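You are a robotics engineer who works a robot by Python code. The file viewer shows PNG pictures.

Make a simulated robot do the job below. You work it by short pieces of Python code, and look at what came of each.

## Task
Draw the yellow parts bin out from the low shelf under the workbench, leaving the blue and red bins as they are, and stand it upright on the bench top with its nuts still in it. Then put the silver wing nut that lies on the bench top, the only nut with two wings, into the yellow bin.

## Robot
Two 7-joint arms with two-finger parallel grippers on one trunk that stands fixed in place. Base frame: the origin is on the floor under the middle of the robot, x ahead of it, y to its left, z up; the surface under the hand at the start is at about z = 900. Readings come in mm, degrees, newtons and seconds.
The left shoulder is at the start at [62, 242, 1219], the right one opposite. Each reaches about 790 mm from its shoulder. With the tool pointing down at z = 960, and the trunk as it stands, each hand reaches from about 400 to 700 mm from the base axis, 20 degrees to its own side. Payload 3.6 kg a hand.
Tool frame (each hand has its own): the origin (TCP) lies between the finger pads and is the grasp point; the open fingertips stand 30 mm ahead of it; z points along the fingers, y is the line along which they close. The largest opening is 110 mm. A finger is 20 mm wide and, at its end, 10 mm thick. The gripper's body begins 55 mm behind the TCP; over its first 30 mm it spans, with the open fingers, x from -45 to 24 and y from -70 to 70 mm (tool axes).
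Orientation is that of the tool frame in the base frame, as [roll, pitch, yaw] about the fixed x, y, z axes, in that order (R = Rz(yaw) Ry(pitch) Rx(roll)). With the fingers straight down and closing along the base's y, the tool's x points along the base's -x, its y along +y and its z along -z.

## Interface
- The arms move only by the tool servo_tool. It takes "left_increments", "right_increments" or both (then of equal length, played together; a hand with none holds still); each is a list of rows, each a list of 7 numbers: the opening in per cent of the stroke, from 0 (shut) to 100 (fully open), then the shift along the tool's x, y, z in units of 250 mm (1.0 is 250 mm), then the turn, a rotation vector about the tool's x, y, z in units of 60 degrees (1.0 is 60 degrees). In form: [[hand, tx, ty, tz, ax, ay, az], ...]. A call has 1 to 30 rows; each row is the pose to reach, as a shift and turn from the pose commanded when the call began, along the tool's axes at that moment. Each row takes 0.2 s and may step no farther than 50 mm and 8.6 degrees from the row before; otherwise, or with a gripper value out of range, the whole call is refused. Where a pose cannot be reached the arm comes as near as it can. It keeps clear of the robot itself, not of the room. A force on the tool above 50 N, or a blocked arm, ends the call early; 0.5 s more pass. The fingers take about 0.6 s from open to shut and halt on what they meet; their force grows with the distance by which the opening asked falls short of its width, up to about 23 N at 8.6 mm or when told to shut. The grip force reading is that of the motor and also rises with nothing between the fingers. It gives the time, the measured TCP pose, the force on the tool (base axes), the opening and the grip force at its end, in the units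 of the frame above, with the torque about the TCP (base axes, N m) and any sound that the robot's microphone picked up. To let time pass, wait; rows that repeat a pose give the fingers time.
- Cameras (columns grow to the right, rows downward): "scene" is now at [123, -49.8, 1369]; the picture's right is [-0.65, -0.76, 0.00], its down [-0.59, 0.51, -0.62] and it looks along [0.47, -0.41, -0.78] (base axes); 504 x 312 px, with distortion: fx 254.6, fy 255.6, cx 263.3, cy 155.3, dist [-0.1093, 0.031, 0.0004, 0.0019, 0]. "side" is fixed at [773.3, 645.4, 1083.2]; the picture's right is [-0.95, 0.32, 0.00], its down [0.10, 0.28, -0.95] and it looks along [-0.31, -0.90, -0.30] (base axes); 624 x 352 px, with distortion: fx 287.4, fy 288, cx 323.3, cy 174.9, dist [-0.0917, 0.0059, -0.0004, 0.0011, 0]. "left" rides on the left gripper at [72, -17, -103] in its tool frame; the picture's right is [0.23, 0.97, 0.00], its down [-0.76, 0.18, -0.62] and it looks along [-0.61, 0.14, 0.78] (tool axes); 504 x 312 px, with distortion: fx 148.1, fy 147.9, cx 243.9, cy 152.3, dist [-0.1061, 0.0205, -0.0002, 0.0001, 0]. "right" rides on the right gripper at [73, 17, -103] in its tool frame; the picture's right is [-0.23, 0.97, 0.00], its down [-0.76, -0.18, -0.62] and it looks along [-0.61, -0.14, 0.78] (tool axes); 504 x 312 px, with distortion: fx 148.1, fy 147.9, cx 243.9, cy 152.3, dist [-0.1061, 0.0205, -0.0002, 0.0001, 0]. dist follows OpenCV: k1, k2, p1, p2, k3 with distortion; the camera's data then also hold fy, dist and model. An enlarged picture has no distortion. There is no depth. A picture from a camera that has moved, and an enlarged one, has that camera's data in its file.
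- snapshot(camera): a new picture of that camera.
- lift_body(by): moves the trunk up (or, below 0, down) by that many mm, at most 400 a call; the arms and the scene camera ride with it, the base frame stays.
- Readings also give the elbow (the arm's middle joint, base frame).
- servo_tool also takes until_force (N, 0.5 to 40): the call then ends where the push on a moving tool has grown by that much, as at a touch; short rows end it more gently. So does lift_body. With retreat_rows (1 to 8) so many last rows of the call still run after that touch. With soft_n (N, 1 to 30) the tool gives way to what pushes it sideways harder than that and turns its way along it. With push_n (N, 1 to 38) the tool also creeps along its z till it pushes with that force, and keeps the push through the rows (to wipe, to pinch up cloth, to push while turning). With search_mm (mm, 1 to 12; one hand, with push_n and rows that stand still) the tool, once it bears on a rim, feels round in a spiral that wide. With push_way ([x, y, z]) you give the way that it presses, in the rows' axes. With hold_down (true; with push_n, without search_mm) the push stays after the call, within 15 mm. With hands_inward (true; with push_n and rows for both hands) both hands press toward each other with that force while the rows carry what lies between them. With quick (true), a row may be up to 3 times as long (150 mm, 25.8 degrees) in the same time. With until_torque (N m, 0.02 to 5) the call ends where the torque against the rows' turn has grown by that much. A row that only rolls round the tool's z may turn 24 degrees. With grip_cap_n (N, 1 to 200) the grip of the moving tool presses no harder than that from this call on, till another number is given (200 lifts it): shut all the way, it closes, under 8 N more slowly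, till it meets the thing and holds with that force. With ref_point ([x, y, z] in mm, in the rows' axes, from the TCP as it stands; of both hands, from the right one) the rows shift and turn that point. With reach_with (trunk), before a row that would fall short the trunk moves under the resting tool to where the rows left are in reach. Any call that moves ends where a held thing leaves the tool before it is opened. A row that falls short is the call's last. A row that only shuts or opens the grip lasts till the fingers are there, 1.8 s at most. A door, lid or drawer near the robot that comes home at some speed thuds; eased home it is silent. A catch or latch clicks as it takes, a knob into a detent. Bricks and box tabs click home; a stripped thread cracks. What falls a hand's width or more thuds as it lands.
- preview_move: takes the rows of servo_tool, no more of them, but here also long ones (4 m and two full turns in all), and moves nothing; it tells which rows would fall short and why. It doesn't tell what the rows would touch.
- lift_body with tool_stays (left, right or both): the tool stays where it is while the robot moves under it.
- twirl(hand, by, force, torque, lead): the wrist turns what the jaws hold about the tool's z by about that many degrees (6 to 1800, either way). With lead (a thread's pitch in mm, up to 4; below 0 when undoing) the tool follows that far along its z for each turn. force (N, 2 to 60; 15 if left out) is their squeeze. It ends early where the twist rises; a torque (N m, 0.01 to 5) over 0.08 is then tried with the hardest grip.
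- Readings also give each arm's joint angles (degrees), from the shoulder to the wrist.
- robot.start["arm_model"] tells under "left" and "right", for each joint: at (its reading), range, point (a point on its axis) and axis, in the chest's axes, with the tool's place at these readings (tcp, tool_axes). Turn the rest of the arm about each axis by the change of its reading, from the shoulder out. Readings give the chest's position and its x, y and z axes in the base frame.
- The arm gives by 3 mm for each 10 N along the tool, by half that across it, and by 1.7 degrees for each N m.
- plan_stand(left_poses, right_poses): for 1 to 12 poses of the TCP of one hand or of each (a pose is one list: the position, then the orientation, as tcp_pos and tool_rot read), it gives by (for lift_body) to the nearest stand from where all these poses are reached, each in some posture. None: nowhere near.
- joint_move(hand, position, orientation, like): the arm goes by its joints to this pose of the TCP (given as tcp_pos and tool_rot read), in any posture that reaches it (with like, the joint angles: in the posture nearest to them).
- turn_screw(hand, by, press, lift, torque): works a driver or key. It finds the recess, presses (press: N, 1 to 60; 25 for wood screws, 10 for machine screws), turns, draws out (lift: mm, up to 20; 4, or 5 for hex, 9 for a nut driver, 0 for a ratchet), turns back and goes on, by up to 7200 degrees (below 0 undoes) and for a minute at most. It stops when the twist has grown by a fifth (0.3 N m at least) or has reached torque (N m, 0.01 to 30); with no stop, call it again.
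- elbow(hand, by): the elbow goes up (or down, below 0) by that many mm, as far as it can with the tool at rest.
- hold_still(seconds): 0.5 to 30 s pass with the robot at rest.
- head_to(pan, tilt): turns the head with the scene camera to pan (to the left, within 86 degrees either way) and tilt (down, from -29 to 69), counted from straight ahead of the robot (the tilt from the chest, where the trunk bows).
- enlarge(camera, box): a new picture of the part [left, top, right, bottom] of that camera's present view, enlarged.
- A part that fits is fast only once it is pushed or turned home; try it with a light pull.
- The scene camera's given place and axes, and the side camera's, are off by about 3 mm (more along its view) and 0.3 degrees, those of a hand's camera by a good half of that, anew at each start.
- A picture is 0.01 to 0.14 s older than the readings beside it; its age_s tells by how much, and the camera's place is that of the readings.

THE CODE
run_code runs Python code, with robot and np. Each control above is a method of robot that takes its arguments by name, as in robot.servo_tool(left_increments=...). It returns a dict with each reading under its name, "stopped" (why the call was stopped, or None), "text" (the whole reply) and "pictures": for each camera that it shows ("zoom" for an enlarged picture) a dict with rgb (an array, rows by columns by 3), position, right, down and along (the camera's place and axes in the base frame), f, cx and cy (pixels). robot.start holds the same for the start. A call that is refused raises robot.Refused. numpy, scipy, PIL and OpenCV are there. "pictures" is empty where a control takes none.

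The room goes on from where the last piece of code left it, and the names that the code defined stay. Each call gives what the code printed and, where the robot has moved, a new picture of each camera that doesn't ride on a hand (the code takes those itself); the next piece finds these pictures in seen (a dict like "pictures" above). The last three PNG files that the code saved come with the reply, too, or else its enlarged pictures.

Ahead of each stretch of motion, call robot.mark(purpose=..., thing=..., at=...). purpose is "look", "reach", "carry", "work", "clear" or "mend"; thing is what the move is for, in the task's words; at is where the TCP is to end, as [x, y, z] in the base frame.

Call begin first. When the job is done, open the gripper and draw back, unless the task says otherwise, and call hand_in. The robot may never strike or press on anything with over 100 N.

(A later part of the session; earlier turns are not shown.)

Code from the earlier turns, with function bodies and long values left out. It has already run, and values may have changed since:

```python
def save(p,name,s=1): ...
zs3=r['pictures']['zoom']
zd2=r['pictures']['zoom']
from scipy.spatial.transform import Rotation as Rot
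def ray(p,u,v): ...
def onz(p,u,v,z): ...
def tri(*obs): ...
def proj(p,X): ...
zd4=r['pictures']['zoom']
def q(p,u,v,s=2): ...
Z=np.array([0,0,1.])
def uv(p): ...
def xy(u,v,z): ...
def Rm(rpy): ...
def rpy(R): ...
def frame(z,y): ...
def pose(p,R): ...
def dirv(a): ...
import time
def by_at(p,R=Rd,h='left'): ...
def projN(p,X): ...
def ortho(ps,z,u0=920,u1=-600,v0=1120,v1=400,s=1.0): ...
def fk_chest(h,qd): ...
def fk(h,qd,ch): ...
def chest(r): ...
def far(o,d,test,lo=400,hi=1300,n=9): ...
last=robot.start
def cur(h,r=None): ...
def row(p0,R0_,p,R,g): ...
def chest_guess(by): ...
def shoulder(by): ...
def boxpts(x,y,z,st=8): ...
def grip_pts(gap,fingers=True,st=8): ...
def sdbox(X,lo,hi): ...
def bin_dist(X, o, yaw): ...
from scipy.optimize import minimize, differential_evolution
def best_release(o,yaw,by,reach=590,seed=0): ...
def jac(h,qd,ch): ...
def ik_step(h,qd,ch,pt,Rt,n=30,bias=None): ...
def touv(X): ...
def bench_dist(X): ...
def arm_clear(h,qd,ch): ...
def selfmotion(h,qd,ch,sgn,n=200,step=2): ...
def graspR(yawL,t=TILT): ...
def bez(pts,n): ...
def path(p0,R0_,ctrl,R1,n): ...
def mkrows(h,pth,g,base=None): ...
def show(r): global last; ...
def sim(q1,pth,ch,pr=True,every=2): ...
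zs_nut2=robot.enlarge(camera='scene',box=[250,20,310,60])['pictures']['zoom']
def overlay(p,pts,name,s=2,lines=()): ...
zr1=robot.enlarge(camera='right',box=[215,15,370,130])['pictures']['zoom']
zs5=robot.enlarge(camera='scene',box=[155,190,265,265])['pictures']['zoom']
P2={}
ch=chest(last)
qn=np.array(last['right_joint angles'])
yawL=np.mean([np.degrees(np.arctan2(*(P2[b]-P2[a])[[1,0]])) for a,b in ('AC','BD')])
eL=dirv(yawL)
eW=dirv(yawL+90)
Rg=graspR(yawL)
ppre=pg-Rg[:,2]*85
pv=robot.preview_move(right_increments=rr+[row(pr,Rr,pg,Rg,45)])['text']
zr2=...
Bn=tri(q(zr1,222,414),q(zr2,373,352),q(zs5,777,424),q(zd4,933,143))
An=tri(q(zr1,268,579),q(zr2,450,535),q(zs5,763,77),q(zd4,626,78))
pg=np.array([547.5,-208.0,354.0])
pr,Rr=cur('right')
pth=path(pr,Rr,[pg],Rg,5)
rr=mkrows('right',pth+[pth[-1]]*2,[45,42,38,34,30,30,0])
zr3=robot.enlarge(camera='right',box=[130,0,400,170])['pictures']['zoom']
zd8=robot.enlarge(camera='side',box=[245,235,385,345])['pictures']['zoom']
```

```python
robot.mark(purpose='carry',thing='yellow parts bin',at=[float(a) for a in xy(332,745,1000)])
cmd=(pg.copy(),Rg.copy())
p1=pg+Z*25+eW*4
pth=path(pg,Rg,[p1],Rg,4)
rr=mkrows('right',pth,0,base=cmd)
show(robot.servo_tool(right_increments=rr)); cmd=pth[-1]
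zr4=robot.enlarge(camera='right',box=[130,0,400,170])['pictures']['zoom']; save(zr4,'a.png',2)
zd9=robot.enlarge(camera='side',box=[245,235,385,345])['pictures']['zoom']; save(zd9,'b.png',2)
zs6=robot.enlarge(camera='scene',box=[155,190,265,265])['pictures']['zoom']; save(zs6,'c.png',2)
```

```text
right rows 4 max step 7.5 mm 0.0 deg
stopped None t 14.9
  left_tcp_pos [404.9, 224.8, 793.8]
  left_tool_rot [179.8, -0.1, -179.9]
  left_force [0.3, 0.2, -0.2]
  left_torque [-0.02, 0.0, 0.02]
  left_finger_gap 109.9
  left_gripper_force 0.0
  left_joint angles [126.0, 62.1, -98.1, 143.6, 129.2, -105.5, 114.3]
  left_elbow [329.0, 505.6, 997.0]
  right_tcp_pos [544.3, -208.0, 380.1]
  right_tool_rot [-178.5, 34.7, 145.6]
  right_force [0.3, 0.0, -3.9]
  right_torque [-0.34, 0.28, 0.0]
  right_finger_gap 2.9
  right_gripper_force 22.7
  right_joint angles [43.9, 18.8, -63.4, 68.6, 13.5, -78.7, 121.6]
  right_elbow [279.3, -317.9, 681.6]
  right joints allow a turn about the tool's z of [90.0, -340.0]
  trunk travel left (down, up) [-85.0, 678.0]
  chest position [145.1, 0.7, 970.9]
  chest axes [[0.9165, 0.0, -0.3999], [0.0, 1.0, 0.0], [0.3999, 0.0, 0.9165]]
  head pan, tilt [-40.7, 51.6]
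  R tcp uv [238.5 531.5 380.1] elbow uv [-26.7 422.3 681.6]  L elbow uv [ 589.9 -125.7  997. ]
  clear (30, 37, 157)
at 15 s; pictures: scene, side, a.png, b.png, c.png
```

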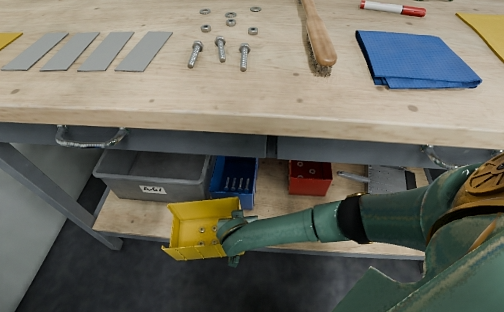

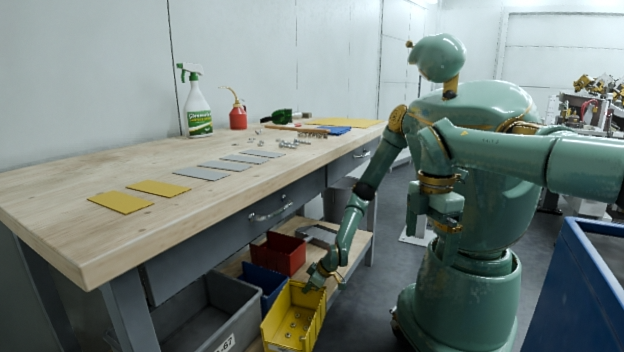

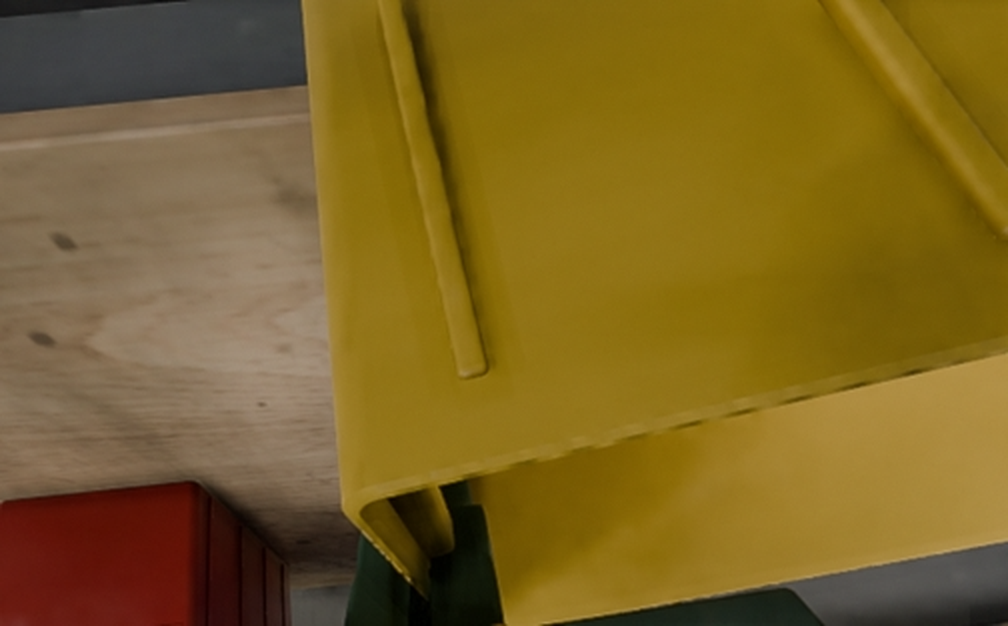

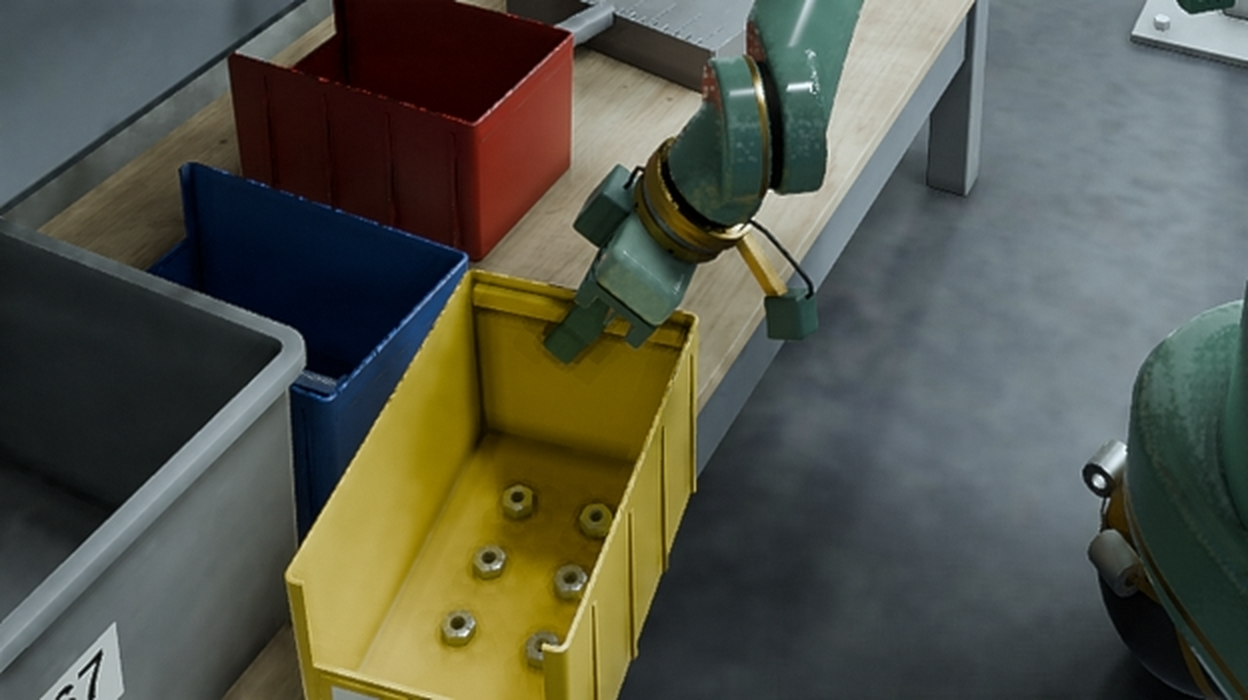

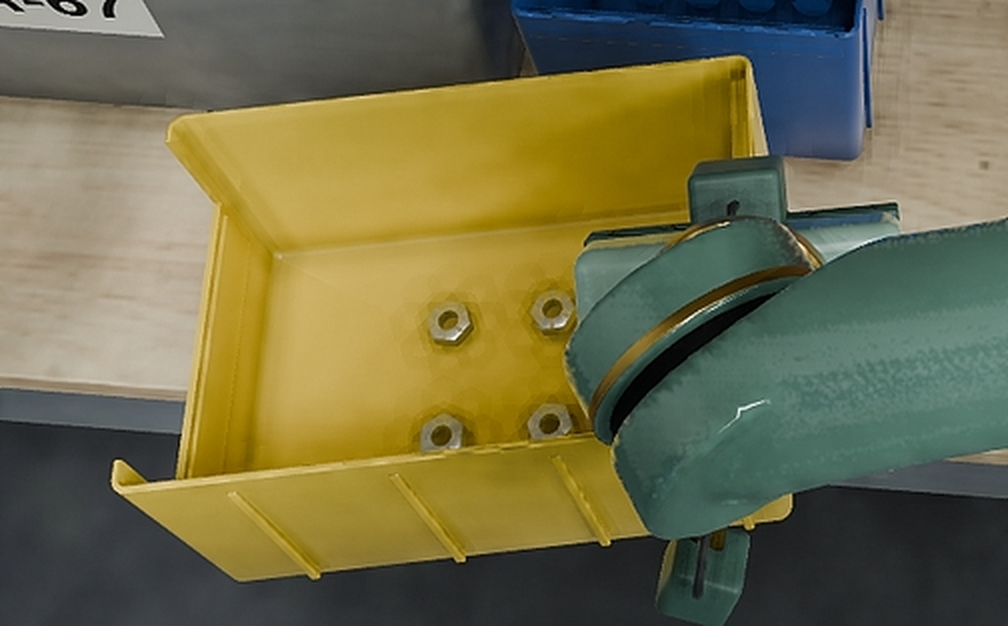

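```python
def chest_guess(by):
    a=np.radians(np.interp(by,[-335,-250,-130,0,130],[30.5,23.5,14.2,6.8,2.5]))
    return np.array([360*np.sin(a),0,1221.1+by]),Rot.from_euler('y',a).as_matrix()
BIN=boxpts((-3,233),(-75,75),(-104,20),25)
def bin_pts(p,R):
    Rb=R@graspR(0).T; return BIN@Rb.T+p
Rp=graspR(45)
qn=np.array(last['right_joint angles']); ch=chest(last)
for byT,ztop in ((-120,600),(-60,560),(0,540)):
    print('== trunk',byT)
    pA=xy(235,335,ztop)
    pth=path(cmd[0],cmd[1],[xy(238,430,385),xy(235,335,390),pA],Rp,10)
    q1=sim(qn,pth,ch,pr=False); print('  ',q1.round(),uv(fk('right',q1,ch)[2][3]))
    for by in np.linspace(-250,byT,6):
        c=chest_guess(by); q1,e=ik_step('right',q1,c,pA+Z*(by+250),Rp)
    pB=pA+Z*(byT+250)
    pth=path(pB,Rp,[xy(235,335,1045)],Rp,10)
    q1=sim(q1,pth,c,every=1)
    pth=path(xy(235,335,1045),Rp,[xy(332,745,1045)],Rp,10)
    q1=sim(q1,pth,c,every=3)
```

```text
== trunk -120
   [  16.   -5.  -50.  118.    9. -145.  132.] [-36.5 233.2 654.9]
    [234.9 334.9 750.2] [  15.   -8.  -45.  112.   15. -146.  129.] el [-31.1 216.5 791.6] (151, 157, 103) e0.000
    [234.9 334.9 777.9] [  15.  -12.  -43.  115.   14. -151.  127.] el [-19.  203.1 796. ] (159, 160, 98) e0.000
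    [234.9 334.9 811.3] [  15.  -17.  -42.  119.   14. -157.  125.] el [ -1.2 187.1 803.9] (168, 167, 98) e0.000
    [234.9 334.9 848.4] [  16.  -22.  -41.  121.   13. -163.  122.] el [ 21.6 170.2 816.3] (178, 178, 82) e0.000
    [234.9 334.9 887.5] [  17.  -23.  -40.  124.    7. -164.  115.] el [ 27.9 172.6 818.4] (177, 175, 58) e0.135
    [234.9 334.9 926.6] [  19.  -23.  -39.  125.    0. -164.  107.] el [ 36.6 181.8 820.2] (172, 169, 35) e0.280
    [234.9 334.9 963.7] [  23.  -23.  -37.  126.   -6. -164.   99.] el [ 50.5 196.4 824.4] (165, 161, 15) e0.410
    [234.9 334.9 997.1] [  29.  -23.  -35.  126.  -11. -164.   93.] el [ 67.8 214.7 831.8] (154, 150, 26) e0.523
    [ 234.9  334.9 1024.8] [  34.  -23.  -33.  125.  -16. -164.   88.] el [ 85.5 233.6 842.2] (142, 137, 57) e0.615
    [ 234.9  334.9 1045. ] [  39.  -23.  -31.  124.  -19. -164.   85.] el [100.  249.2 853.1] (129, 125, 84) e0.680
    [ 241.1  361.1 1045. ] [  44.  -23.  -25.  123.  -16. -164.   85.] el [115.6 268.5 867.7] (109, 106, 97) e0.660
    [ 271.4  489.  1045. ] [  63.  -23.   -2.  108.    6. -164.   89.] el [156.5 324.  930.7] (58, 62, 115) e0.393
    [ 306.9  639.  1045. ] [  78.  -13.    2.   77.   24. -150.   92.] el [155.2 398.2 992.3] (41, 46, 115) e0.000
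    [ 331.9  744.8 1045. ] [  97.    1.  -13.   35.   26. -115.   83.] el [ 124.6  465.8 1091.4] (131, 136, 115) e0.000
== trunk -60
   [  17.   -1.  -52.  112.    9. -137.  135.] [-46.4 251.9 651.9]
    [234.9 334.9 768.9] [  16.   -4.  -46.  104.   16. -137.  131.] el [-45.3 234.5 851.6] (143, 148, 99) e0.000
    [234.9 334.9 794.8] [  15.   -7.  -44.  107.   17. -142.  130.] el [-37.9 223.2 853.4] (154, 158, 98) e0.000
    [234.9 334.9 826.1] [  15.  -10.  -42.  111.   17. -148.  128.] el [-26.  208.8 857.2] (166, 166, 91) e0.000
    [234.9 334.9 860.9] [  15.  -15.  -41.  115.   16. -154.  126.] el [ -9.  192.4 864.1] (179, 177, 79) e0.000
    [234.9 334.9 897.5] [  16.  -20.  -39.  117.   16. -161.  123.] el [ 12.1 175.7 875.1] (193, 191, 78) e0.000
    [234.9 334.9 934.1] [  17.  -23.  -37.  120.   13. -164.  119.] el [ 24.9 170.8 882. ] (198, 195, 66) e0.076
    [234.9 334.9 968.9] [  19.  -23.  -36.  121.    7. -164.  112.] el [ 30.9 177.6 883.7] (193, 188, 50) e0.211
    [ 234.9  334.9 1000.2] [  21.  -23.  -35.  122.    1. -164.  105.] el [ 40.  187.5 886.9] (186, 181, 51) e0.325
    [ 234.9  334.9 1026.1] [  24.  -23.  -33.  123.   -3. -164.  100.] el [ 50.4 198.6 891.5] (177, 174, 62) e0.416
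    [ 234.9  334.9 1045. ] [  27.  -23.  -32.  123.   -6. -164.   97.] el [ 59.6 208.4 896.3] (169, 167, 78) e0.481
    [ 241.1  361.1 1045. ] [  32.  -23.  -26.  121.   -2. -164.   96.] el [ 75.  227.1 906.2] (151, 149, 87) e0.452
    [ 271.4  489.  1045. ] [  51.  -23.   -8.  105.   19. -164.  101.] el [125.5 289.  961.8] (101, 106, 110) e0.134
    [ 306.9  639.  1045. ] [  70.   -5.   -8.   73.   30. -141.   96.] el [ 111.7  405.8 1026.6] (71, 76, 115) e0.000
    [ 331.9  744.8 1045. ] [ 99.  -0. -26.  11.  26. -91.  78.] el [ 118.7  440.8 1180.2] (218, 225, 115) e0.000
== trunk 0
   [  18.    0.  -53.  108.    9. -134.  136.] [-49.2 260.4 651. ]
    [234.9 334.9 806.3] [  17.   -2.  -48.   96.   18. -132.  132.] el [-50.6 242.5 916.3] (136, 141, 98) e0.000
    [234.9 334.9 828.8] [  16.   -4.  -46.  100.   18. -136.  131.] el [-46.6 234.1 916.6] (145, 150, 90) e0.000
    [234.9 334.9 855.8] [  16.   -7.  -43.  104.   19. -141.  130.] el [-39.3 223.  918.2] (156, 161, 80) e0.000
    [234.9 334.9 885.9] [  15.  -10.  -41.  107.   19. -147.  128.] el [-28.2 209.7 921.5] (169, 174, 78) e0.000
    [234.9 334.9 917.5] [  15.  -14.  -39.  111.   19. -153.  126.] el [-13.5 195.2 927.4] (184, 188, 78) e0.000
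    [234.9 334.9 949.1] [  16.  -19.  -37.  113.   18. -158.  124.] el [  3.9 180.9 936.1] (200, 203, 83) e0.000
    [234.9 334.9 979.2] [  17.  -23.  -36.  115.   18. -163.  122.] el [ 21.8 168.6 946.9] (213, 216, 98) e0.003
    [ 234.9  334.9 1006.2] [  18.  -23.  -34.  117.   14. -164.  118.] el [ 25.1 172.8 948.1] (210, 212, 94) e0.111
    [ 234.9  334.9 1028.7] [  19.  -23.  -33.  118.   10. -164.  113.] el [ 29.4 177.8 949.8] (205, 208, 95) e0.199
    [ 234.9  334.9 1045. ] [  20.  -23.  -32.  118.    7. -164.  110.] el [ 33.6 182.5 951.6] (201, 204, 98) e0.261
    [ 241.1  361.1 1045. ] [  25.  -23.  -27.  116.   11. -164.  110.] el [ 47.6 199.1 959. ] (186, 190, 97) e0.218
    [ 271.4  489.  1045. ] [  44.  -18.  -15.  100.   28. -159.  109.] el [ 86.1 284.4 999.7] (123, 128, 115) e0.000
    [ 306.9  639.  1045. ] [  65.    2.  -21.   66.   35. -128.  100.] el [  70.7  414.3 1079.5] (121, 126, 115) e0.000
    [ 331.9  744.8 1045. ] [ 87.   4. -35.  21.  31. -90.  82.] el [  90.5  438.9 1190.8] (231, 236, 124) e0.083
at 15 s; pictures: none, as the robot has not moved
```

```python
for byT in (-110,-60,0):
  c=chest_guess(byT)
  for (u,v,z) in ((235,335,800),(235,335,880),(300,335,880),(300,335,950),(340,335,950)):
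    q1,e=ik_step('right',[19,5,-50,105,20,-135,130],c,xy(u,v,z),Rp,100)
    if e>1e-2:
        q1,e=ik_step('right',[45,19,-85,102,55,-130,161],c,xy(u,v,z),Rp,100)
    up=selfmotion('right',q1,c,+1,n=90,step=3); dn=selfmotion('right',q1,c,-1,n=90,step=3)
    al=dn[::-1]+[q1]+up
    E=np.array([uv(fk('right',a,c)[2][3]) for a in al]); 
    cl=np.array([min(arm_clear('right',a,c)[:2]) for a in al[::3]])
    print(byT,(u,v,z),'e%.2f'%e,'ends',E[0].round(),E[-1].round(),'min clear',cl.min(),'min J6',np.min([a[5] for a in al]).round(),'max J7',np.max([a[6] for a in al]).round())
```

```text
-110 (235, 335, 800) e0.00 ends [-13. 217. 807.] [ -9. 142. 824.] min clear 152 min J6 -163.0 max J7 139.0
-110 (235, 335, 880) e0.04 ends [ 134.  278. 1313.] [ 134.  278. 1313.] min clear 195 min J6 -52.0 max J7 172.0
-110 (300, 335, 880) e0.00 ends [ 157.  321. 1269.] [ 157.  306. 1275.] min clear 197 min J6 -71.0 max J7 172.0
-110 (300, 335, 950) e0.00 ends [ 124.  359. 1293.] [ 120.  267. 1329.] min clear 225 min J6 -87.0 max J7 172.0
-110 (340, 335, 950) e0.00 ends [ 142.  374. 1256.] [ 139.  287. 1305.] min clear 225 min J6 -98.0 max J7 172.0
-60 (235, 335, 800) e0.00 ends [-32. 284. 860.] [-25. 128. 874.] min clear 94 min J6 -163.0 max J7 159.0
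-60 (235, 335, 880) e0.00 ends [  1. 193. 868.] [  4. 153. 877.] min clear 179 min J6 -163.0 max J7 131.0
-60 (300, 335, 880) e0.00 ends [ 50. 220. 890.] [ 50. 198. 891.] min clear 157 min J6 -164.0 max J7 140.0
-60 (300, 335, 950) e0.00 ends [ 135.  345. 1312.] [ 138.  289. 1337.] min clear 240 min J6 -81.0 max J7 172.0
-60 (340, 335, 950) e0.00 ends [ 147.  369. 1267.] [ 152.  297. 1314.] min clear 240 min J6 -95.0 max J7 172.0
0 (235, 335, 800) e0.00 ends [-34. 120. 935.] [-18. 366. 967.] min clear 38 min J6 -142.0 max J7 172.0
0 (235, 335, 880) e0.00 ends [-20. 132. 936.] [-30. 264. 925.] min clear 121 min J6 -164.0 max J7 154.0
0 (300, 335, 880) e0.00 ends [ 28. 177. 949.] [ 34. 324. 973.] min clear 81 min J6 -161.0 max J7 171.0
0 (300, 335, 950) e0.00 ends [ 50. 219. 960.] [ 50. 199. 961.] min clear 167 min J6 -163.0 max J7 140.0
0 (340, 335, 950) e0.00 ends [ 78. 223. 982.] [ 78. 250. 984.] min clear 146 min J6 -164.0 max J7 150.0
at 15 s; pictures: none, as the robot has not moved
```

```python
qn=np.array(last['right_joint angles']); ch=chest(last)
for byT,uu,yaw in ((50,250,50),(0,250,60),(0,280,70),(50,280,60)):
    print('== trunk',byT,uu,yaw)
    Rq=graspR(yaw)
    pA=xy(uu,345,530)
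    pth=path(cmd[0],cmd[1],[xy(240,430,385),xy(uu,345,390),pA],Rq,10)
    q1=sim(qn,pth,ch,pr=False); print('  ',q1.round(),uv(fk('right',q1,ch)[2][3]))
    for by in np.linspace(-250,byT,6):
        c=chest_guess(by); q1,e=ik_step('right',q1,c,pA+Z*(by+250),Rq)
    pB=pA+Z*(byT+250)
    pth=path(pB,Rq,[xy(uu,345,1025)],Rq,6)
    q1=sim(q1,pth,c,every=5)
    pC=xy(310,640,1045)
    pth=path(pth[-1][0],Rq,[xy(uu,400,1045),pC],Rp,8)
    q1=sim(q1,pth,c,every=2)
    for qq in selfmotion('right',q1,c,+1,n=100,step=3)[::10]: print('      sm',qq.round(),uv(fk('right',qq,c)[2][3]))
```

```text
== trunk 50 250 50
   [  22.    3.  -54.  106.   11. -129.  133.] [-43.2 283.4 650.2]
    [249.9 344.9 853.5] [  21.   -0.  -50.   93.   21. -126.  129.] el [-45.8 263.3 974. ] (130, 135, 68) e0.000
    [ 249.9  344.9 1025. ] [  20.  -20.  -35.  112.   24. -160.  120.] el [ 20.6 192.1 997.4] (204, 209, 124) e0.000
    [ 251.7  369.4 1031.3] [  23.  -18.  -32.  111.   25. -160.  118.] el [  27.4  208.4 1000.9] (191, 196, 116) e0.000
    [ 265.1  447.  1040.1] [  34.  -12.  -24.  103.   31. -154.  114.] el [  40.5  272.1 1017.4] (143, 148, 110) e0.000
    [ 285.2  538.1 1043.9] [  47.   -2.  -23.   87.   36. -141.  110.] el [  43.1  352.  1055.1] (117, 122, 114) e0.000
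    [ 303.8  615.1 1044.9] [  59.    4.  -28.   67.   37. -123.  103.] el [  48.4  404.3 1107.5] (150, 155, 115) e0.000
    [ 309.9  639.8 1045. ] [  64.    5.  -30.   58.   36. -116.  100.] el [  54.3  415.  1129.1] (170, 175, 115) e0.000
      sm [  64.    6.  -32.   58.   38. -116.  101.] [  52.3  418.1 1131.2]
      sm [  71.   13.  -52.   58.   56. -113.  110.] [  35.7  447.  1159.7]
      sm [  80.   18.  -74.   58.   71. -106.  116.] [  27.4  466.7 1199.1]
      sm [ 91.  19. -96.  58.  84. -96. 119.] [  29.1  473.8 1243.1]
      sm [ 101.   16. -118.   58.   96.  -83.  119.] [  40.3  467.4 1285.6]
      sm [ 109.   10. -139.   58.  109.  -70.  116.] [  59.7  448.4 1321.1]
== trunk 0 250 60
   [  24.    8.  -58.  110.   12. -125.  126.] [-57.  310.4 650.9]
    [249.9 344.9 809.5] [  22.    5.  -54.  100.   24. -124.  122.] el [-60.4 289.1 921.9] (91, 96, 80) e0.000
    [ 249.9  344.9 1025. ] [  22.  -23.  -33.  120.   23. -164.  106.] el [ 38.4 186.5 954.1] (197, 202, 111) e0.053
    [ 251.7  369.4 1031.3] [  25.  -23.  -29.  119.   25. -164.  104.] el [ 49.5 200.1 960.3] (185, 190, 107) e0.041
    [ 265.1  447.  1040.1] [  37.  -19.  -19.  110.   29. -160.  102.] el [ 72.5 254.8 980.4] (140, 145, 110) e0.000
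    [ 285.2  538.1 1043.9] [  49.   -9.  -15.   93.   33. -149.  102.] el [  75.5  335.6 1012.3] (92, 97, 114) e0.000
    [ 303.8  615.1 1044.9] [  61.   -1.  -18.   73.   34. -133.  100.] el [  73.1  396.6 1060.1] (105, 110, 115) e0.000
    [ 309.9  639.8 1045. ] [  66.    1.  -20.   64.   33. -127.   98.] el [  74.6  411.5 1081.2] (123, 128, 115) e0.000
      sm [  66.    2.  -22.   64.   35. -127.  100.] [  72.2  414.9 1082.6]
      sm [  71.   11.  -39.   64.   54. -127.  111.] [  49.2  447.9 1105.5]
      sm [  80.   18.  -60.   64.   70. -121.  118.] [  31.6  474.5 1143.6]
      sm [  91.   22.  -82.   64.   83. -111.  122.] [  23.6  488.3 1190.4]
      sm [ 102.   21. -104.   64.   94.  -98.  122.] [  26.   487.7 1238.9]
      sm [ 112.   17. -125.   64.  105.  -83.  120.] [  38.5  473.1 1283.7]
      sm [ 120.    9. -145.   64.  117.  -69.  115.] [  59.4  446.2 1319. ]
== trunk 0 280 70
   [  29.    9.  -62.  108.   15. -119.  118.] [-39.8 335.8 654.4]
    [279.9 344.9 809.5] [  28.    7.  -59.   97.   26. -116.  115.] el [-45.5 315.8 933.7] (67, 72, 75) e0.000
    [ 279.9  344.9 1025. ] [  27.  -22.  -34.  117.   34. -164.  105.] el [ 50.1 207.8 960.3] (178, 183, 118) e0.000
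    [ 280.8  369.1 1031.3] [  30.  -21.  -30.  115.   35. -164.  104.] el [ 57.8 220.9 965.7] (167, 172, 111) e0.000
    [ 287.4  446.2 1040. ] [  40.  -16.  -22.  107.   37. -159.  103.] el [ 70.4 277.5 983.5] (121, 126, 110) e0.000
    [ 297.5  537.6 1043.9] [  51.   -6.  -19.   91.   39. -148.  104.] el [  70.   352.  1017.3] (85, 90, 114) e0.000
    [ 306.8  615.  1044.9] [  62.    2.  -22.   72.   38. -133.  102.] el [  67.8  405.7 1064.4] (107, 112, 115) e0.000
    [ 309.9  639.8 1045. ] [  66.    3.  -23.   64.   37. -127.  101.] el [  69.7  418.5 1084.3] (125, 130, 115) e0.000
      sm [  67.    4.  -25.   64.   39. -128.  102.] [  67.3  421.9 1086. ]
      sm [  73.   13.  -43.   64.   58. -126.  113.] [  45.   454.2 1112.2]
      sm [  82.   19.  -64.   64.   73. -119.  119.] [  29.1  478.5 1152.8]
      sm [  93.   22.  -86.   64.   85. -108.  122.] [  23.2  489.3 1200.5]
      sm [ 104.   20. -108.   64.   96.  -95.  122.] [  27.8  485.8 1248.6]
      sm [ 114.   15. -129.   64.  107.  -80.  119.] [  42.2  468.5 1291.9]
== trunk 50 280 60
   [  27.    4.  -58.  104.   13. -124.  125.] [-27.8 307.8 651.9]
    [279.9 344.9 853.5] [  26.    2.  -55.   90.   24. -119.  121.] el [-32.8 287.9 984. ] (112, 117, 63) e0.000
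    [ 279.9  344.9 1025. ] [  25.  -16.  -37.  109.   30. -156.  115.] el [  25.9  221.4 1000.3] (179, 184, 121) e0.000
    [ 280.8  369.1 1031.3] [  28.  -15.  -34.  108.   31. -155.  114.] el [  31.5  235.3 1004.8] (168, 173, 113) e0.000
    [ 287.4  446.2 1040. ] [  37.   -9.  -27.  100.   35. -150.  111.] el [  41.1  291.  1023.4] (132, 137, 110) e0.000
    [ 297.5  537.6 1043.9] [  48.   -1.  -26.   85.   38. -138.  108.] el [  43.   360.1 1060.7] (119, 124, 114) e0.000
    [ 306.8  615.  1044.9] [  60.    5.  -29.   66.   37. -122.  103.] el [  48.6  405.6 1109.4] (152, 157, 115) e0.000
    [ 309.9  639.8 1045. ] [  64.    5.  -30.   58.   36. -116.  100.] el [  54.   415.5 1129.5] (171, 176, 115) e0.000
      sm [  64.    6.  -32.   58.   38. -116.  101.] [  52.   418.7 1131.6]
      sm [  71.   13.  -52.   58.   56. -113.  110.] [  35.5  447.4 1160.3]
      sm [  80.   18.  -74.   58.   71. -106.  116.] [  27.4  467.  1199.9]
      sm [ 91.  19. -96.  58.  84. -95. 119.] [  29.2  473.8 1243.8]
      sm [ 101.   16. -118.   58.   96.  -83.  119.] [  40.6  467.2 1286.3]
      sm [ 109.   10. -139.   58.  110.  -70.  116.] [  60.1  448.  1321.6]
at 15 s; pictures: none, as the robot has not moved
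```

```python
# take out the 2 deg sag of the bin's front end
def levelR(yaw,up=2.0): return Rot.from_rotvec(-dirv(yaw+90)*np.radians(up)).as_matrix()@graspR(yaw)
Rq=levelR(54.7); print('bin long axis',np.round(Rq[:,1],3).tolist())
pA=xy(240,335,590)
pth=path(cmd[0],cmd[1],[xy(238,420,385),xy(240,320,385),xy(240,335,480),pA],Rq,14)
q1=sim(qn,pth,ch,every=3)
print('bin clear',[round(bench_dist(bin_pts(p,R)).min()) for p,R in pth])
for by in np.linspace(-250,150,9):
    c=chest_guess(by); q1,e=ik_step('right',q1,c,pA+Z*(by+250),Rq); print(by,q1.round(),uv(fk('right',q1,c)[2][3]),arm_clear('right',q1,c),round(bench_dist(bin_pts(pA+Z*(by+250),Rq)).min()))
rr=mkrows('right',pth,0,base=cmd)
pv=robot.preview_move(right_increments=rr)['text']; print(pv)
if pv.startswith('every'):
    show(robot.servo_tool(right_increments=rr)); cmd=pth[-1]
    zr5=robot.enlarge(camera='right',box=[130,0,400,170])['pictures']['zoom']; save(zr5,'a.png',2)
```

```text
bin long axis [0.578, 0.816, 0.035]
    [239.8 514.8 379.8] [ 42.  19. -64.  71.  12. -80. 124.] el [-29.9 416.2 679.5] (33, 45, 164) e0.000
    [239.2 445.1 385.6] [ 36.  15. -64.  77.   9. -89. 130.] el [-38.2 382.4 665.7] (52, 81, 202) e0.000
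    [239.4 363.3 420.6] [  28.   10.  -64.   87.    6. -103.  135.] el [-49.4 334.9 653.9] (73, 121, 247) e0.000
    [239.9 335.2 504.9] [  22.    8.  -59.  105.    9. -121.  132.] el [-62.8 300.9 650.4] (87, 144, 217) e0.000
    [239.9 334.8 574.9] [  18.    3.  -55.  117.   11. -134.  127.] el [-58.2 273.1 650.2] (95, 167, 178) e0.000
    [239.9 334.9 590. ] [  18.    2.  -54.  120.   11. -137.  126.] el [-54.8 265.8 650.6] (96, 173, 170) e0.000
bin clear [338, 336, 334, 331, 326, 318, 303, 282, 256, 230, 206, 185, 168, 155]
-250.0 [  18.    2.  -54.  120.   11. -137.  126.] [-54.9 265.6 650.8] (97, 173, 170) 155
-200.0 [  17.    1.  -52.  117.   13. -136.  125.] [-55.8 262.2 701.9] (111, 153, 154) 117
-150.0 [  17.    1.  -51.  114.   16. -135.  125.] [-56.9 259.3 754.2] (121, 144, 130) 92
-100.0 [  17.    1.  -50.  111.   18. -134.  124.] [-58.1 257.4 807.3] (123, 132, 103) 71
-50.0 [  17.    1.  -49.  109.   19. -133.  124.] [-59.4 255.9 860.8] (122, 127, 92) 53
0.0 [  17.    1.  -48.  106.   21. -131.  124.] [-60.8 254.7 915.2] (124, 129, 80) 29
50.0 [  17.    1.  -48.  104.   21. -131.  123.] [-61.7 254.  968.2] (136, 141, 72) 29
100.0 [  17.    1.  -48.  102.   22. -130.  123.] [ -62.7  253.3 1021.4] (161, 166, 75) 29
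150.0 [  17.    1.  -48.  101.   23. -129.  123.] [ -63.3  252.9 1073.5] (194, 199, 101) 29
right rows 14 max step 31.1 mm 0.2 deg
every row is in reach
stopped None t 18.7
  left_tcp_pos [404.7, 224.9, 793.8]
  left_tool_rot [179.8, -0.1, -179.9]
  left_force [-0.5, -0.6, -0.6]
  left_torque [0.01, 0.0, 0.02]
  left_finger_gap 109.9
  left_gripper_force 0.0
  left_joint angles [126.3, 62.1, -98.1, 143.7, 129.5, -105.6, 114.4]
  left_elbow [330.1, 501.8, 994.0]
  right_tcp_pos [408.8, -67.6, 591.0]
  right_tool_rot [178.1, 34.4, 144.0]
  right_force [0.1, 0.4, -4.5]
  right_torque [-0.35, 0.26, -0.04]
  right_finger_gap 2.9
  right_gripper_force 23.1
  right_joint angles [18.2, 1.2, -53.6, 119.9, 12.1, -138.2, 125.9]
  right_elbow [151.6, -225.2, 649.3]
  right joints allow a turn about the tool's z of [40.0, -330.0]
  trunk travel left (down, up) [-85.0, 678.0]
  chest position [144.5, 0.2, 970.3]
  chest axes [[0.9159, -0.0001, -0.4013], [0.0, 1.0, -0.0002], [0.4013, 0.0002, 0.9159]]
  head pan, tilt [-40.7, 51.6]
  R tcp uv [241.7 336.5 591. ] elbow uv [-51.7 266.5 649.3]  L elbow uv [ 588.  -122.2  994. ]
  clear (96, 175, 168)
at 19 s; pictures: scene, side, a.png
```

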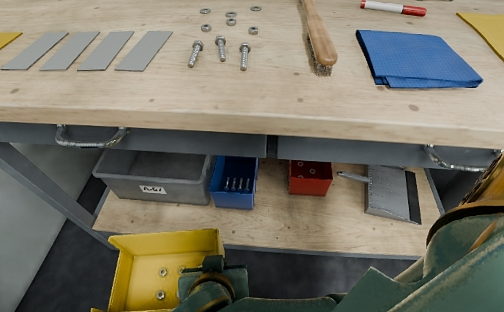

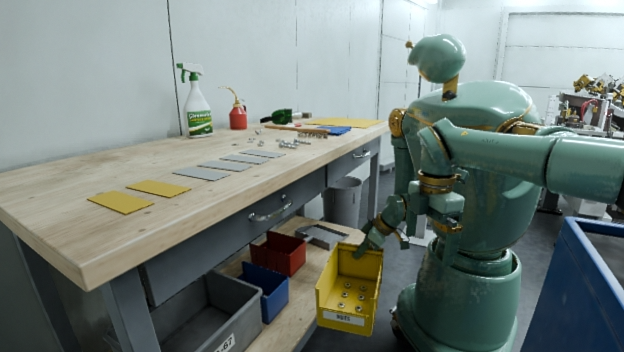

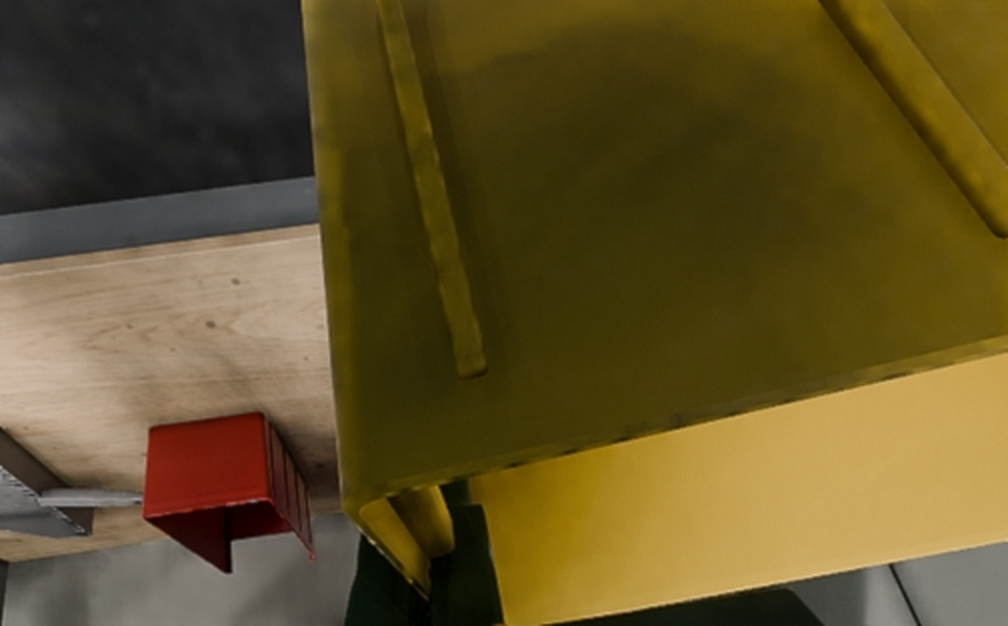

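```python
show(robot.lift_body(by=400))
zr6=robot.enlarge(camera='right',box=[130,0,400,170])['pictures']['zoom']; save(zr6,'a.png',2)
```

```text
stopped None t 24.3
  left_tcp_pos [404.5, 224.2, 1194.0]
  left_tool_rot [-180.0, 0.0, 180.0]
  left_force [0.0, 0.1, 0.0]
  left_torque [0.05, 0.02, 0.02]
  left_finger_gap 109.9
  left_gripper_force 0.0
  left_joint angles [105.3, 50.8, -104.0, 114.8, 127.0, -100.1, 93.5]
  left_elbow [246.7, 465.2, 1415.4]
  right_tcp_pos [407.9, -68.3, 989.5]
  right_tool_rot [177.8, 35.0, 143.6]
  right_force [-0.4, -0.4, -4.2]
  right_torque [-0.33, 0.25, 0.01]
  right_finger_gap 2.9
  right_gripper_force 23.7
  right_joint angles [17.7, 0.7, -48.1, 100.1, 23.4, -128.9, 123.0]
  right_elbow [137.9, -223.0, 1075.0]
  trunk travel left (down, up) [-485.0, 278.0]
  chest position [11.8, -0.2, 1371.2]
  chest axes [[0.9994, 0.0, -0.0333], [0.0, 1.0, -0.0001], [0.0333, 0.0001, 0.9994]]
  head pan, tilt [-40.7, 51.6]
  R tcp uv [240.6 336.3 989.5] elbow uv [ -59.8  255.2 1075. ]  L elbow uv [ 503.1 -155.2 1415.4]
  clear (194, 199, 101)
at 24 s; pictures: scene, side, a.png
```

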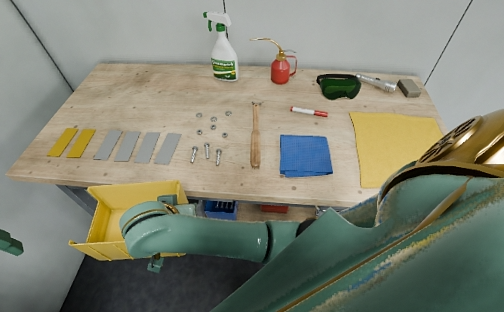

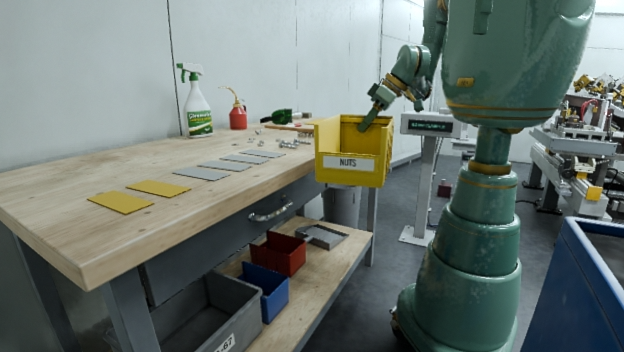

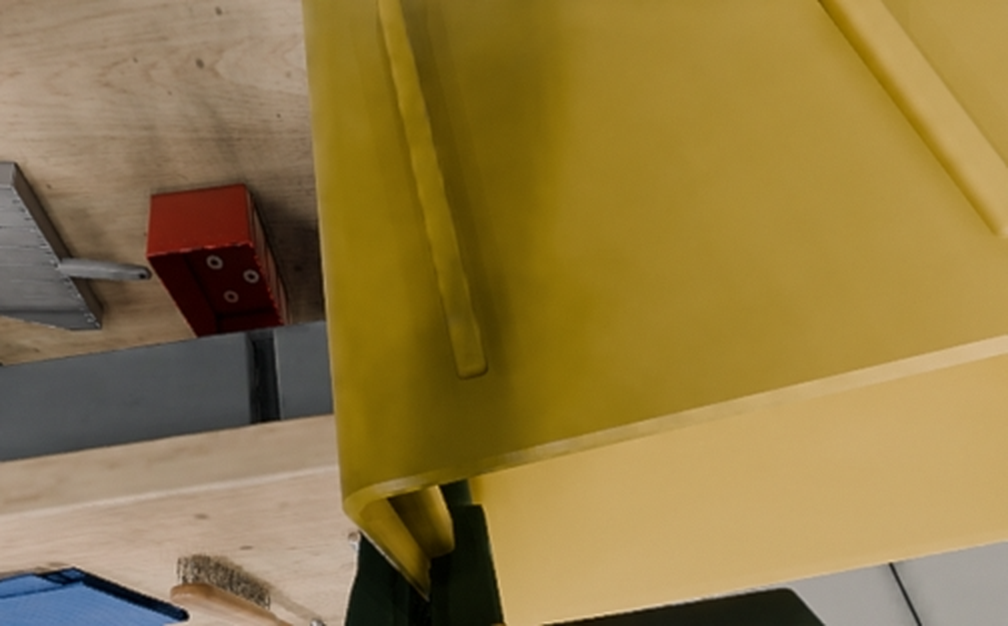

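```python
zs7=robot.enlarge(camera='scene',box=[60,170,210,270])['pictures']['zoom']; save(zs7,'a.png',2)
zd10=robot.enlarge(camera='side',box=[285,100,430,195])['pictures']['zoom']; save(zd10,'b.png',2)
zs_nut3=robot.enlarge(camera='scene',box=[235,90,280,118])['pictures']['zoom']; save(zs_nut3,'c.png',2)
S3=seen['scene']
```

```text
at 24 s; pictures: a.png, b.png, c.png
```

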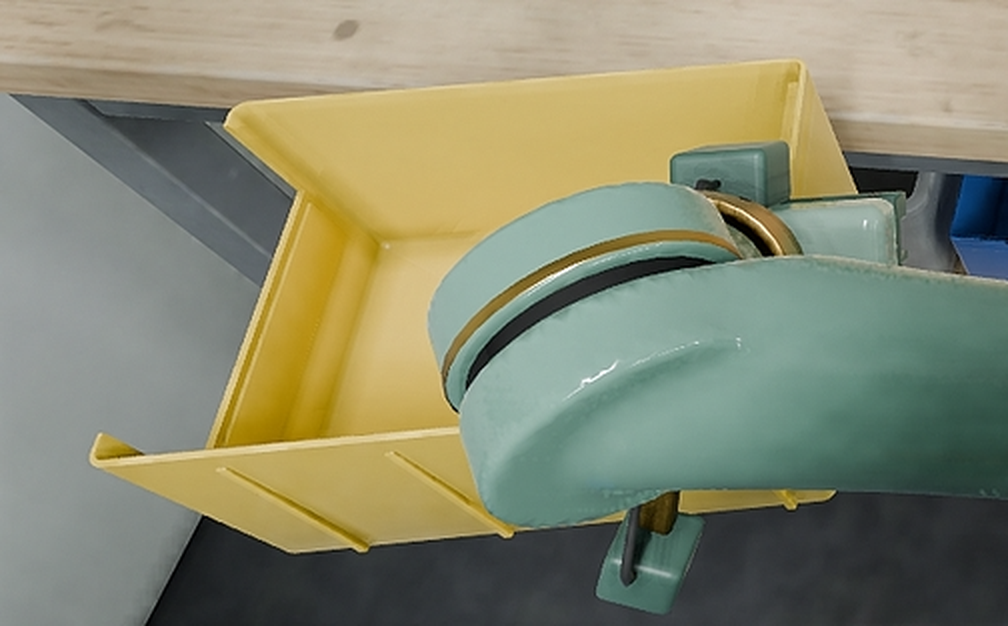

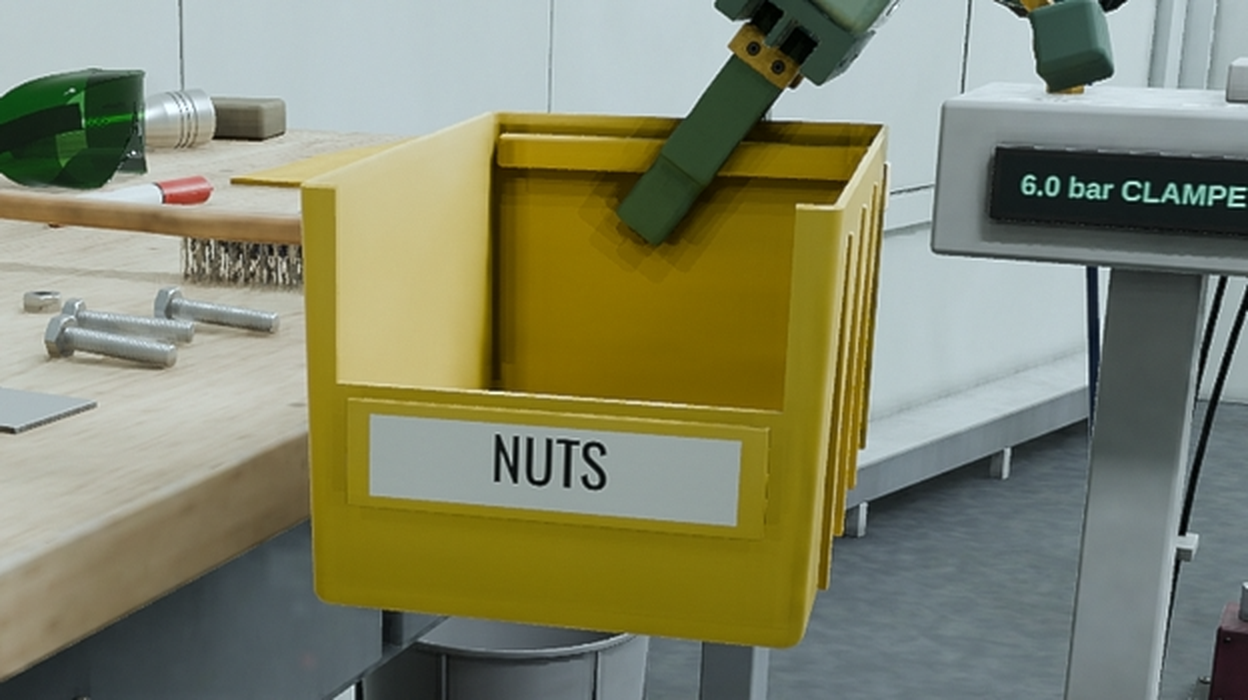

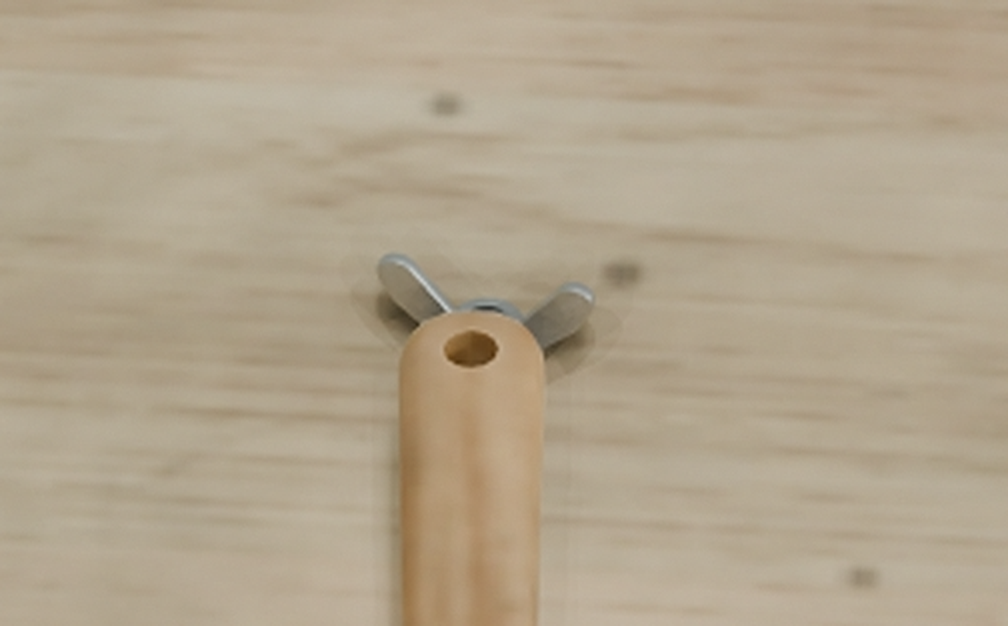

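```python
pr,Rr=cur('right'); print(uv(pr))
H={}
for k,(a,b) in {'A':((803,59),(495,112)),'C':((224,120),(302,184)),'D':((90,461),(841,207)),'Dbot':((288,554),(803,646))}.items():
    x,e=tri(q(zs7,*a),q(zd10,*b)); H[k]=x; print(k,uv(x),e,'rel',uv(x-pr))
# B: on the plane of the back wall
o,d=ray(*q(zd10,888,125)); nrm=(H['C']-H['A'])/np.linalg.norm(H['C']-H['A']); Bh=o+d*((H['A']-o)@nrm)/(d@nrm); print('B',uv(Bh),uv(Bh-pr))
o,d=ray(*q(zd10,316,601)); x=o+d*((H['D']-o)@nrm)/(d@nrm); print('Cbot',uv(x),uv(x-pr))
d=H['C']-H['A']; print('yaw',np.degrees(np.arctan2(d[1],d[0])),'pitch',np.degrees(np.arcsin(d[2]/np.linalg.norm(d))),'tool y',np.degrees(np.arctan2(Rr[1,1],Rr[0,1])),np.degrees(np.arcsin(Rr[2,1])))
wl=tri(q(zs_nut3,397,268),q(zs3,308,190,1.5),q(zd2,224,180,1.5)); wr=tri(q(zs_nut3,577,297),q(zs3,417,205,1.5),q(zd2,272,172,1.5))
print(uv(wl[0]),wl[1],uv(wr[0]),wr[1])
print('hole',uv(tri(q(zs_nut3,471,349),q(zs3,357,214,1.5),q(zd2,325,128,1.5))[0]))
print('knots',[ (uv(x),e) for x,e in (tri(q(zs_nut3,446,104),q(zs3,332,115,1.5),q(zs_nut2,309,153,1.5)),tri(q(zs_nut3,862,578),q(zs3,591,367,1.5),q(zs_nut2,625,402,1.5)))])
```

```text
[240.6 336.3 989.5]
A [ 252.4  407.9 1005.9] [1.1, 1.1] rel [11.9 71.6 16.4]
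C [ 482.4  365.6 1005.2] [2.7, 2.7] rel [241.8  29.3  15.7]
D [ 452.   225.1 1006.4] [2.3, 2.3] rel [ 211.5 -111.3   16.9]
Dbot [451.6 227.4 882.3] [2.0, 2.0] rel [ 211.1 -109.  -107.2]
B [ 225.7  262.6 1004.4] [-14.9 -73.7  14.9]
Cbot [477.8 367.  881.8] [ 237.2   30.7 -107.7]
yaw 55.348890334529834 pitch -0.1764034581158072 tool y 54.862284407427914 1.8019887570236337
[119.4 820.8 912.4] [0.3, 0.9, 1.0] [ 89.1 816.6 912.1] [0.5, 0.9, 1.3]
hole [102.2 773.9 936.7]
knots [(array([118.4, 890.8, 891.2]), [0.2, 0.3, 0.2]), (array([ 38.9, 774.5, 891.4]), [0.2, 0.2, 0.0])]
at 24 s; pictures: none, as the robot has not moved
```

```python
def chest_guess(by):
    a=np.radians(np.interp(by,[-335,-250,-130,0,150],[30.5,23.6,14.2,6.8,1.9]))
    return np.array([360*np.sin(a),0,1221.1+by]),Rot.from_euler('y',a).as_matrix()
GP=grip_pts(46,st=14); print(len(GP))
def mkrel(x,o,yaw):
    Rb=Rot.from_euler('z',yaw,degrees=True).as_matrix()
    R=Rb@Rot.from_euler('xy',[x[3],x[4]],degrees=True).as_matrix()@Rot.from_euler('z',x[5],degrees=True).as_matrix()@frame(-Z,[1,0,0])
    tip=o+Rb@np.array([x[0],x[1],x[2]]); return tip-R[:,2]*30,R
def relcost(x,o,yaw,sh,reach=594,mar=6):
    p,R=mkrel(x,o,yaw); X=GP@R.T+p; X=X[X[:,2]<o[2]+150]
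    d=bin_dist(X,o,yaw).min() if len(X) else 50; w=np.linalg.norm(p-190*R[:,2]-sh)
    return x[2]+10*max(0,mar-d)+5*max(0,w-reach)
o=xy(332,746,896); t=time.time()
for by in (-140,-200,-250):
    sh=shoulder(by); res=[]
    for x0 in ([60,-10,70,-25,-15,-30],[60,-10,70,-25,-15,150],[80,0,60,-30,-5,0],[80,0,60,-30,-5,180],[70,0,70,-20,-25,-60],[70,0,70,-20,-25,120]):
        x=np.array(x0,float)
        for k in range(2):
            s=minimize(relcost,x,args=(o,45,sh),method='Nelder-Mead',options=dict(maxfev=700,initial_simplex=np.vstack([x,x+np.diag([12,12,12,7,7,15])]))); x=s.x
        res.append((round(s.fun,1),x.round().tolist()))
    print(by,sorted(res)[:4],round(time.time()-t))
```

```text
1026
-140 [(np.float64(-633.7), [-438.0, 483.0, -634.0, -1.0, 1.0, -20.0]), (np.float64(-632.5), [-416.0, 542.0, -633.0, -182.0, 181.0, 553.0]), (np.float64(-611.9), [-343.0, 543.0, -612.0, 19.0, 5.0, -409.0]), (np.float64(76.8), [68.0, 15.0, 77.0, -33.0, -8.0, 187.0])] 6
-200 [(np.float64(-656.8), [-157.0, 497.0, -657.0, 4.0, -17.0, 806.0]), (np.float64(67.6), [68.0, 21.0, 68.0, -25.0, -7.0, 1.0]), (np.float64(68.7), [73.0, 1.0, 69.0, -9.0, -28.0, 74.0]), (np.float64(70.0), [68.0, 16.0, 70.0, -30.0, -4.0, 180.0])] 11
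-250 [(np.float64(63.6), [59.0, 7.0, 64.0, -8.0, -21.0, 83.0]), (np.float64(64.3), [75.0, 4.0, 64.0, -22.0, -13.0, 33.0]), (np.float64(64.4), [53.0, 12.0, 64.0, -6.0, -21.0, -90.0]), (np.float64(65.7), [66.0, 15.0, 66.0, -26.0, -4.0, 187.0])] 14
at 24 s; pictures: none, as the robot has not moved
```

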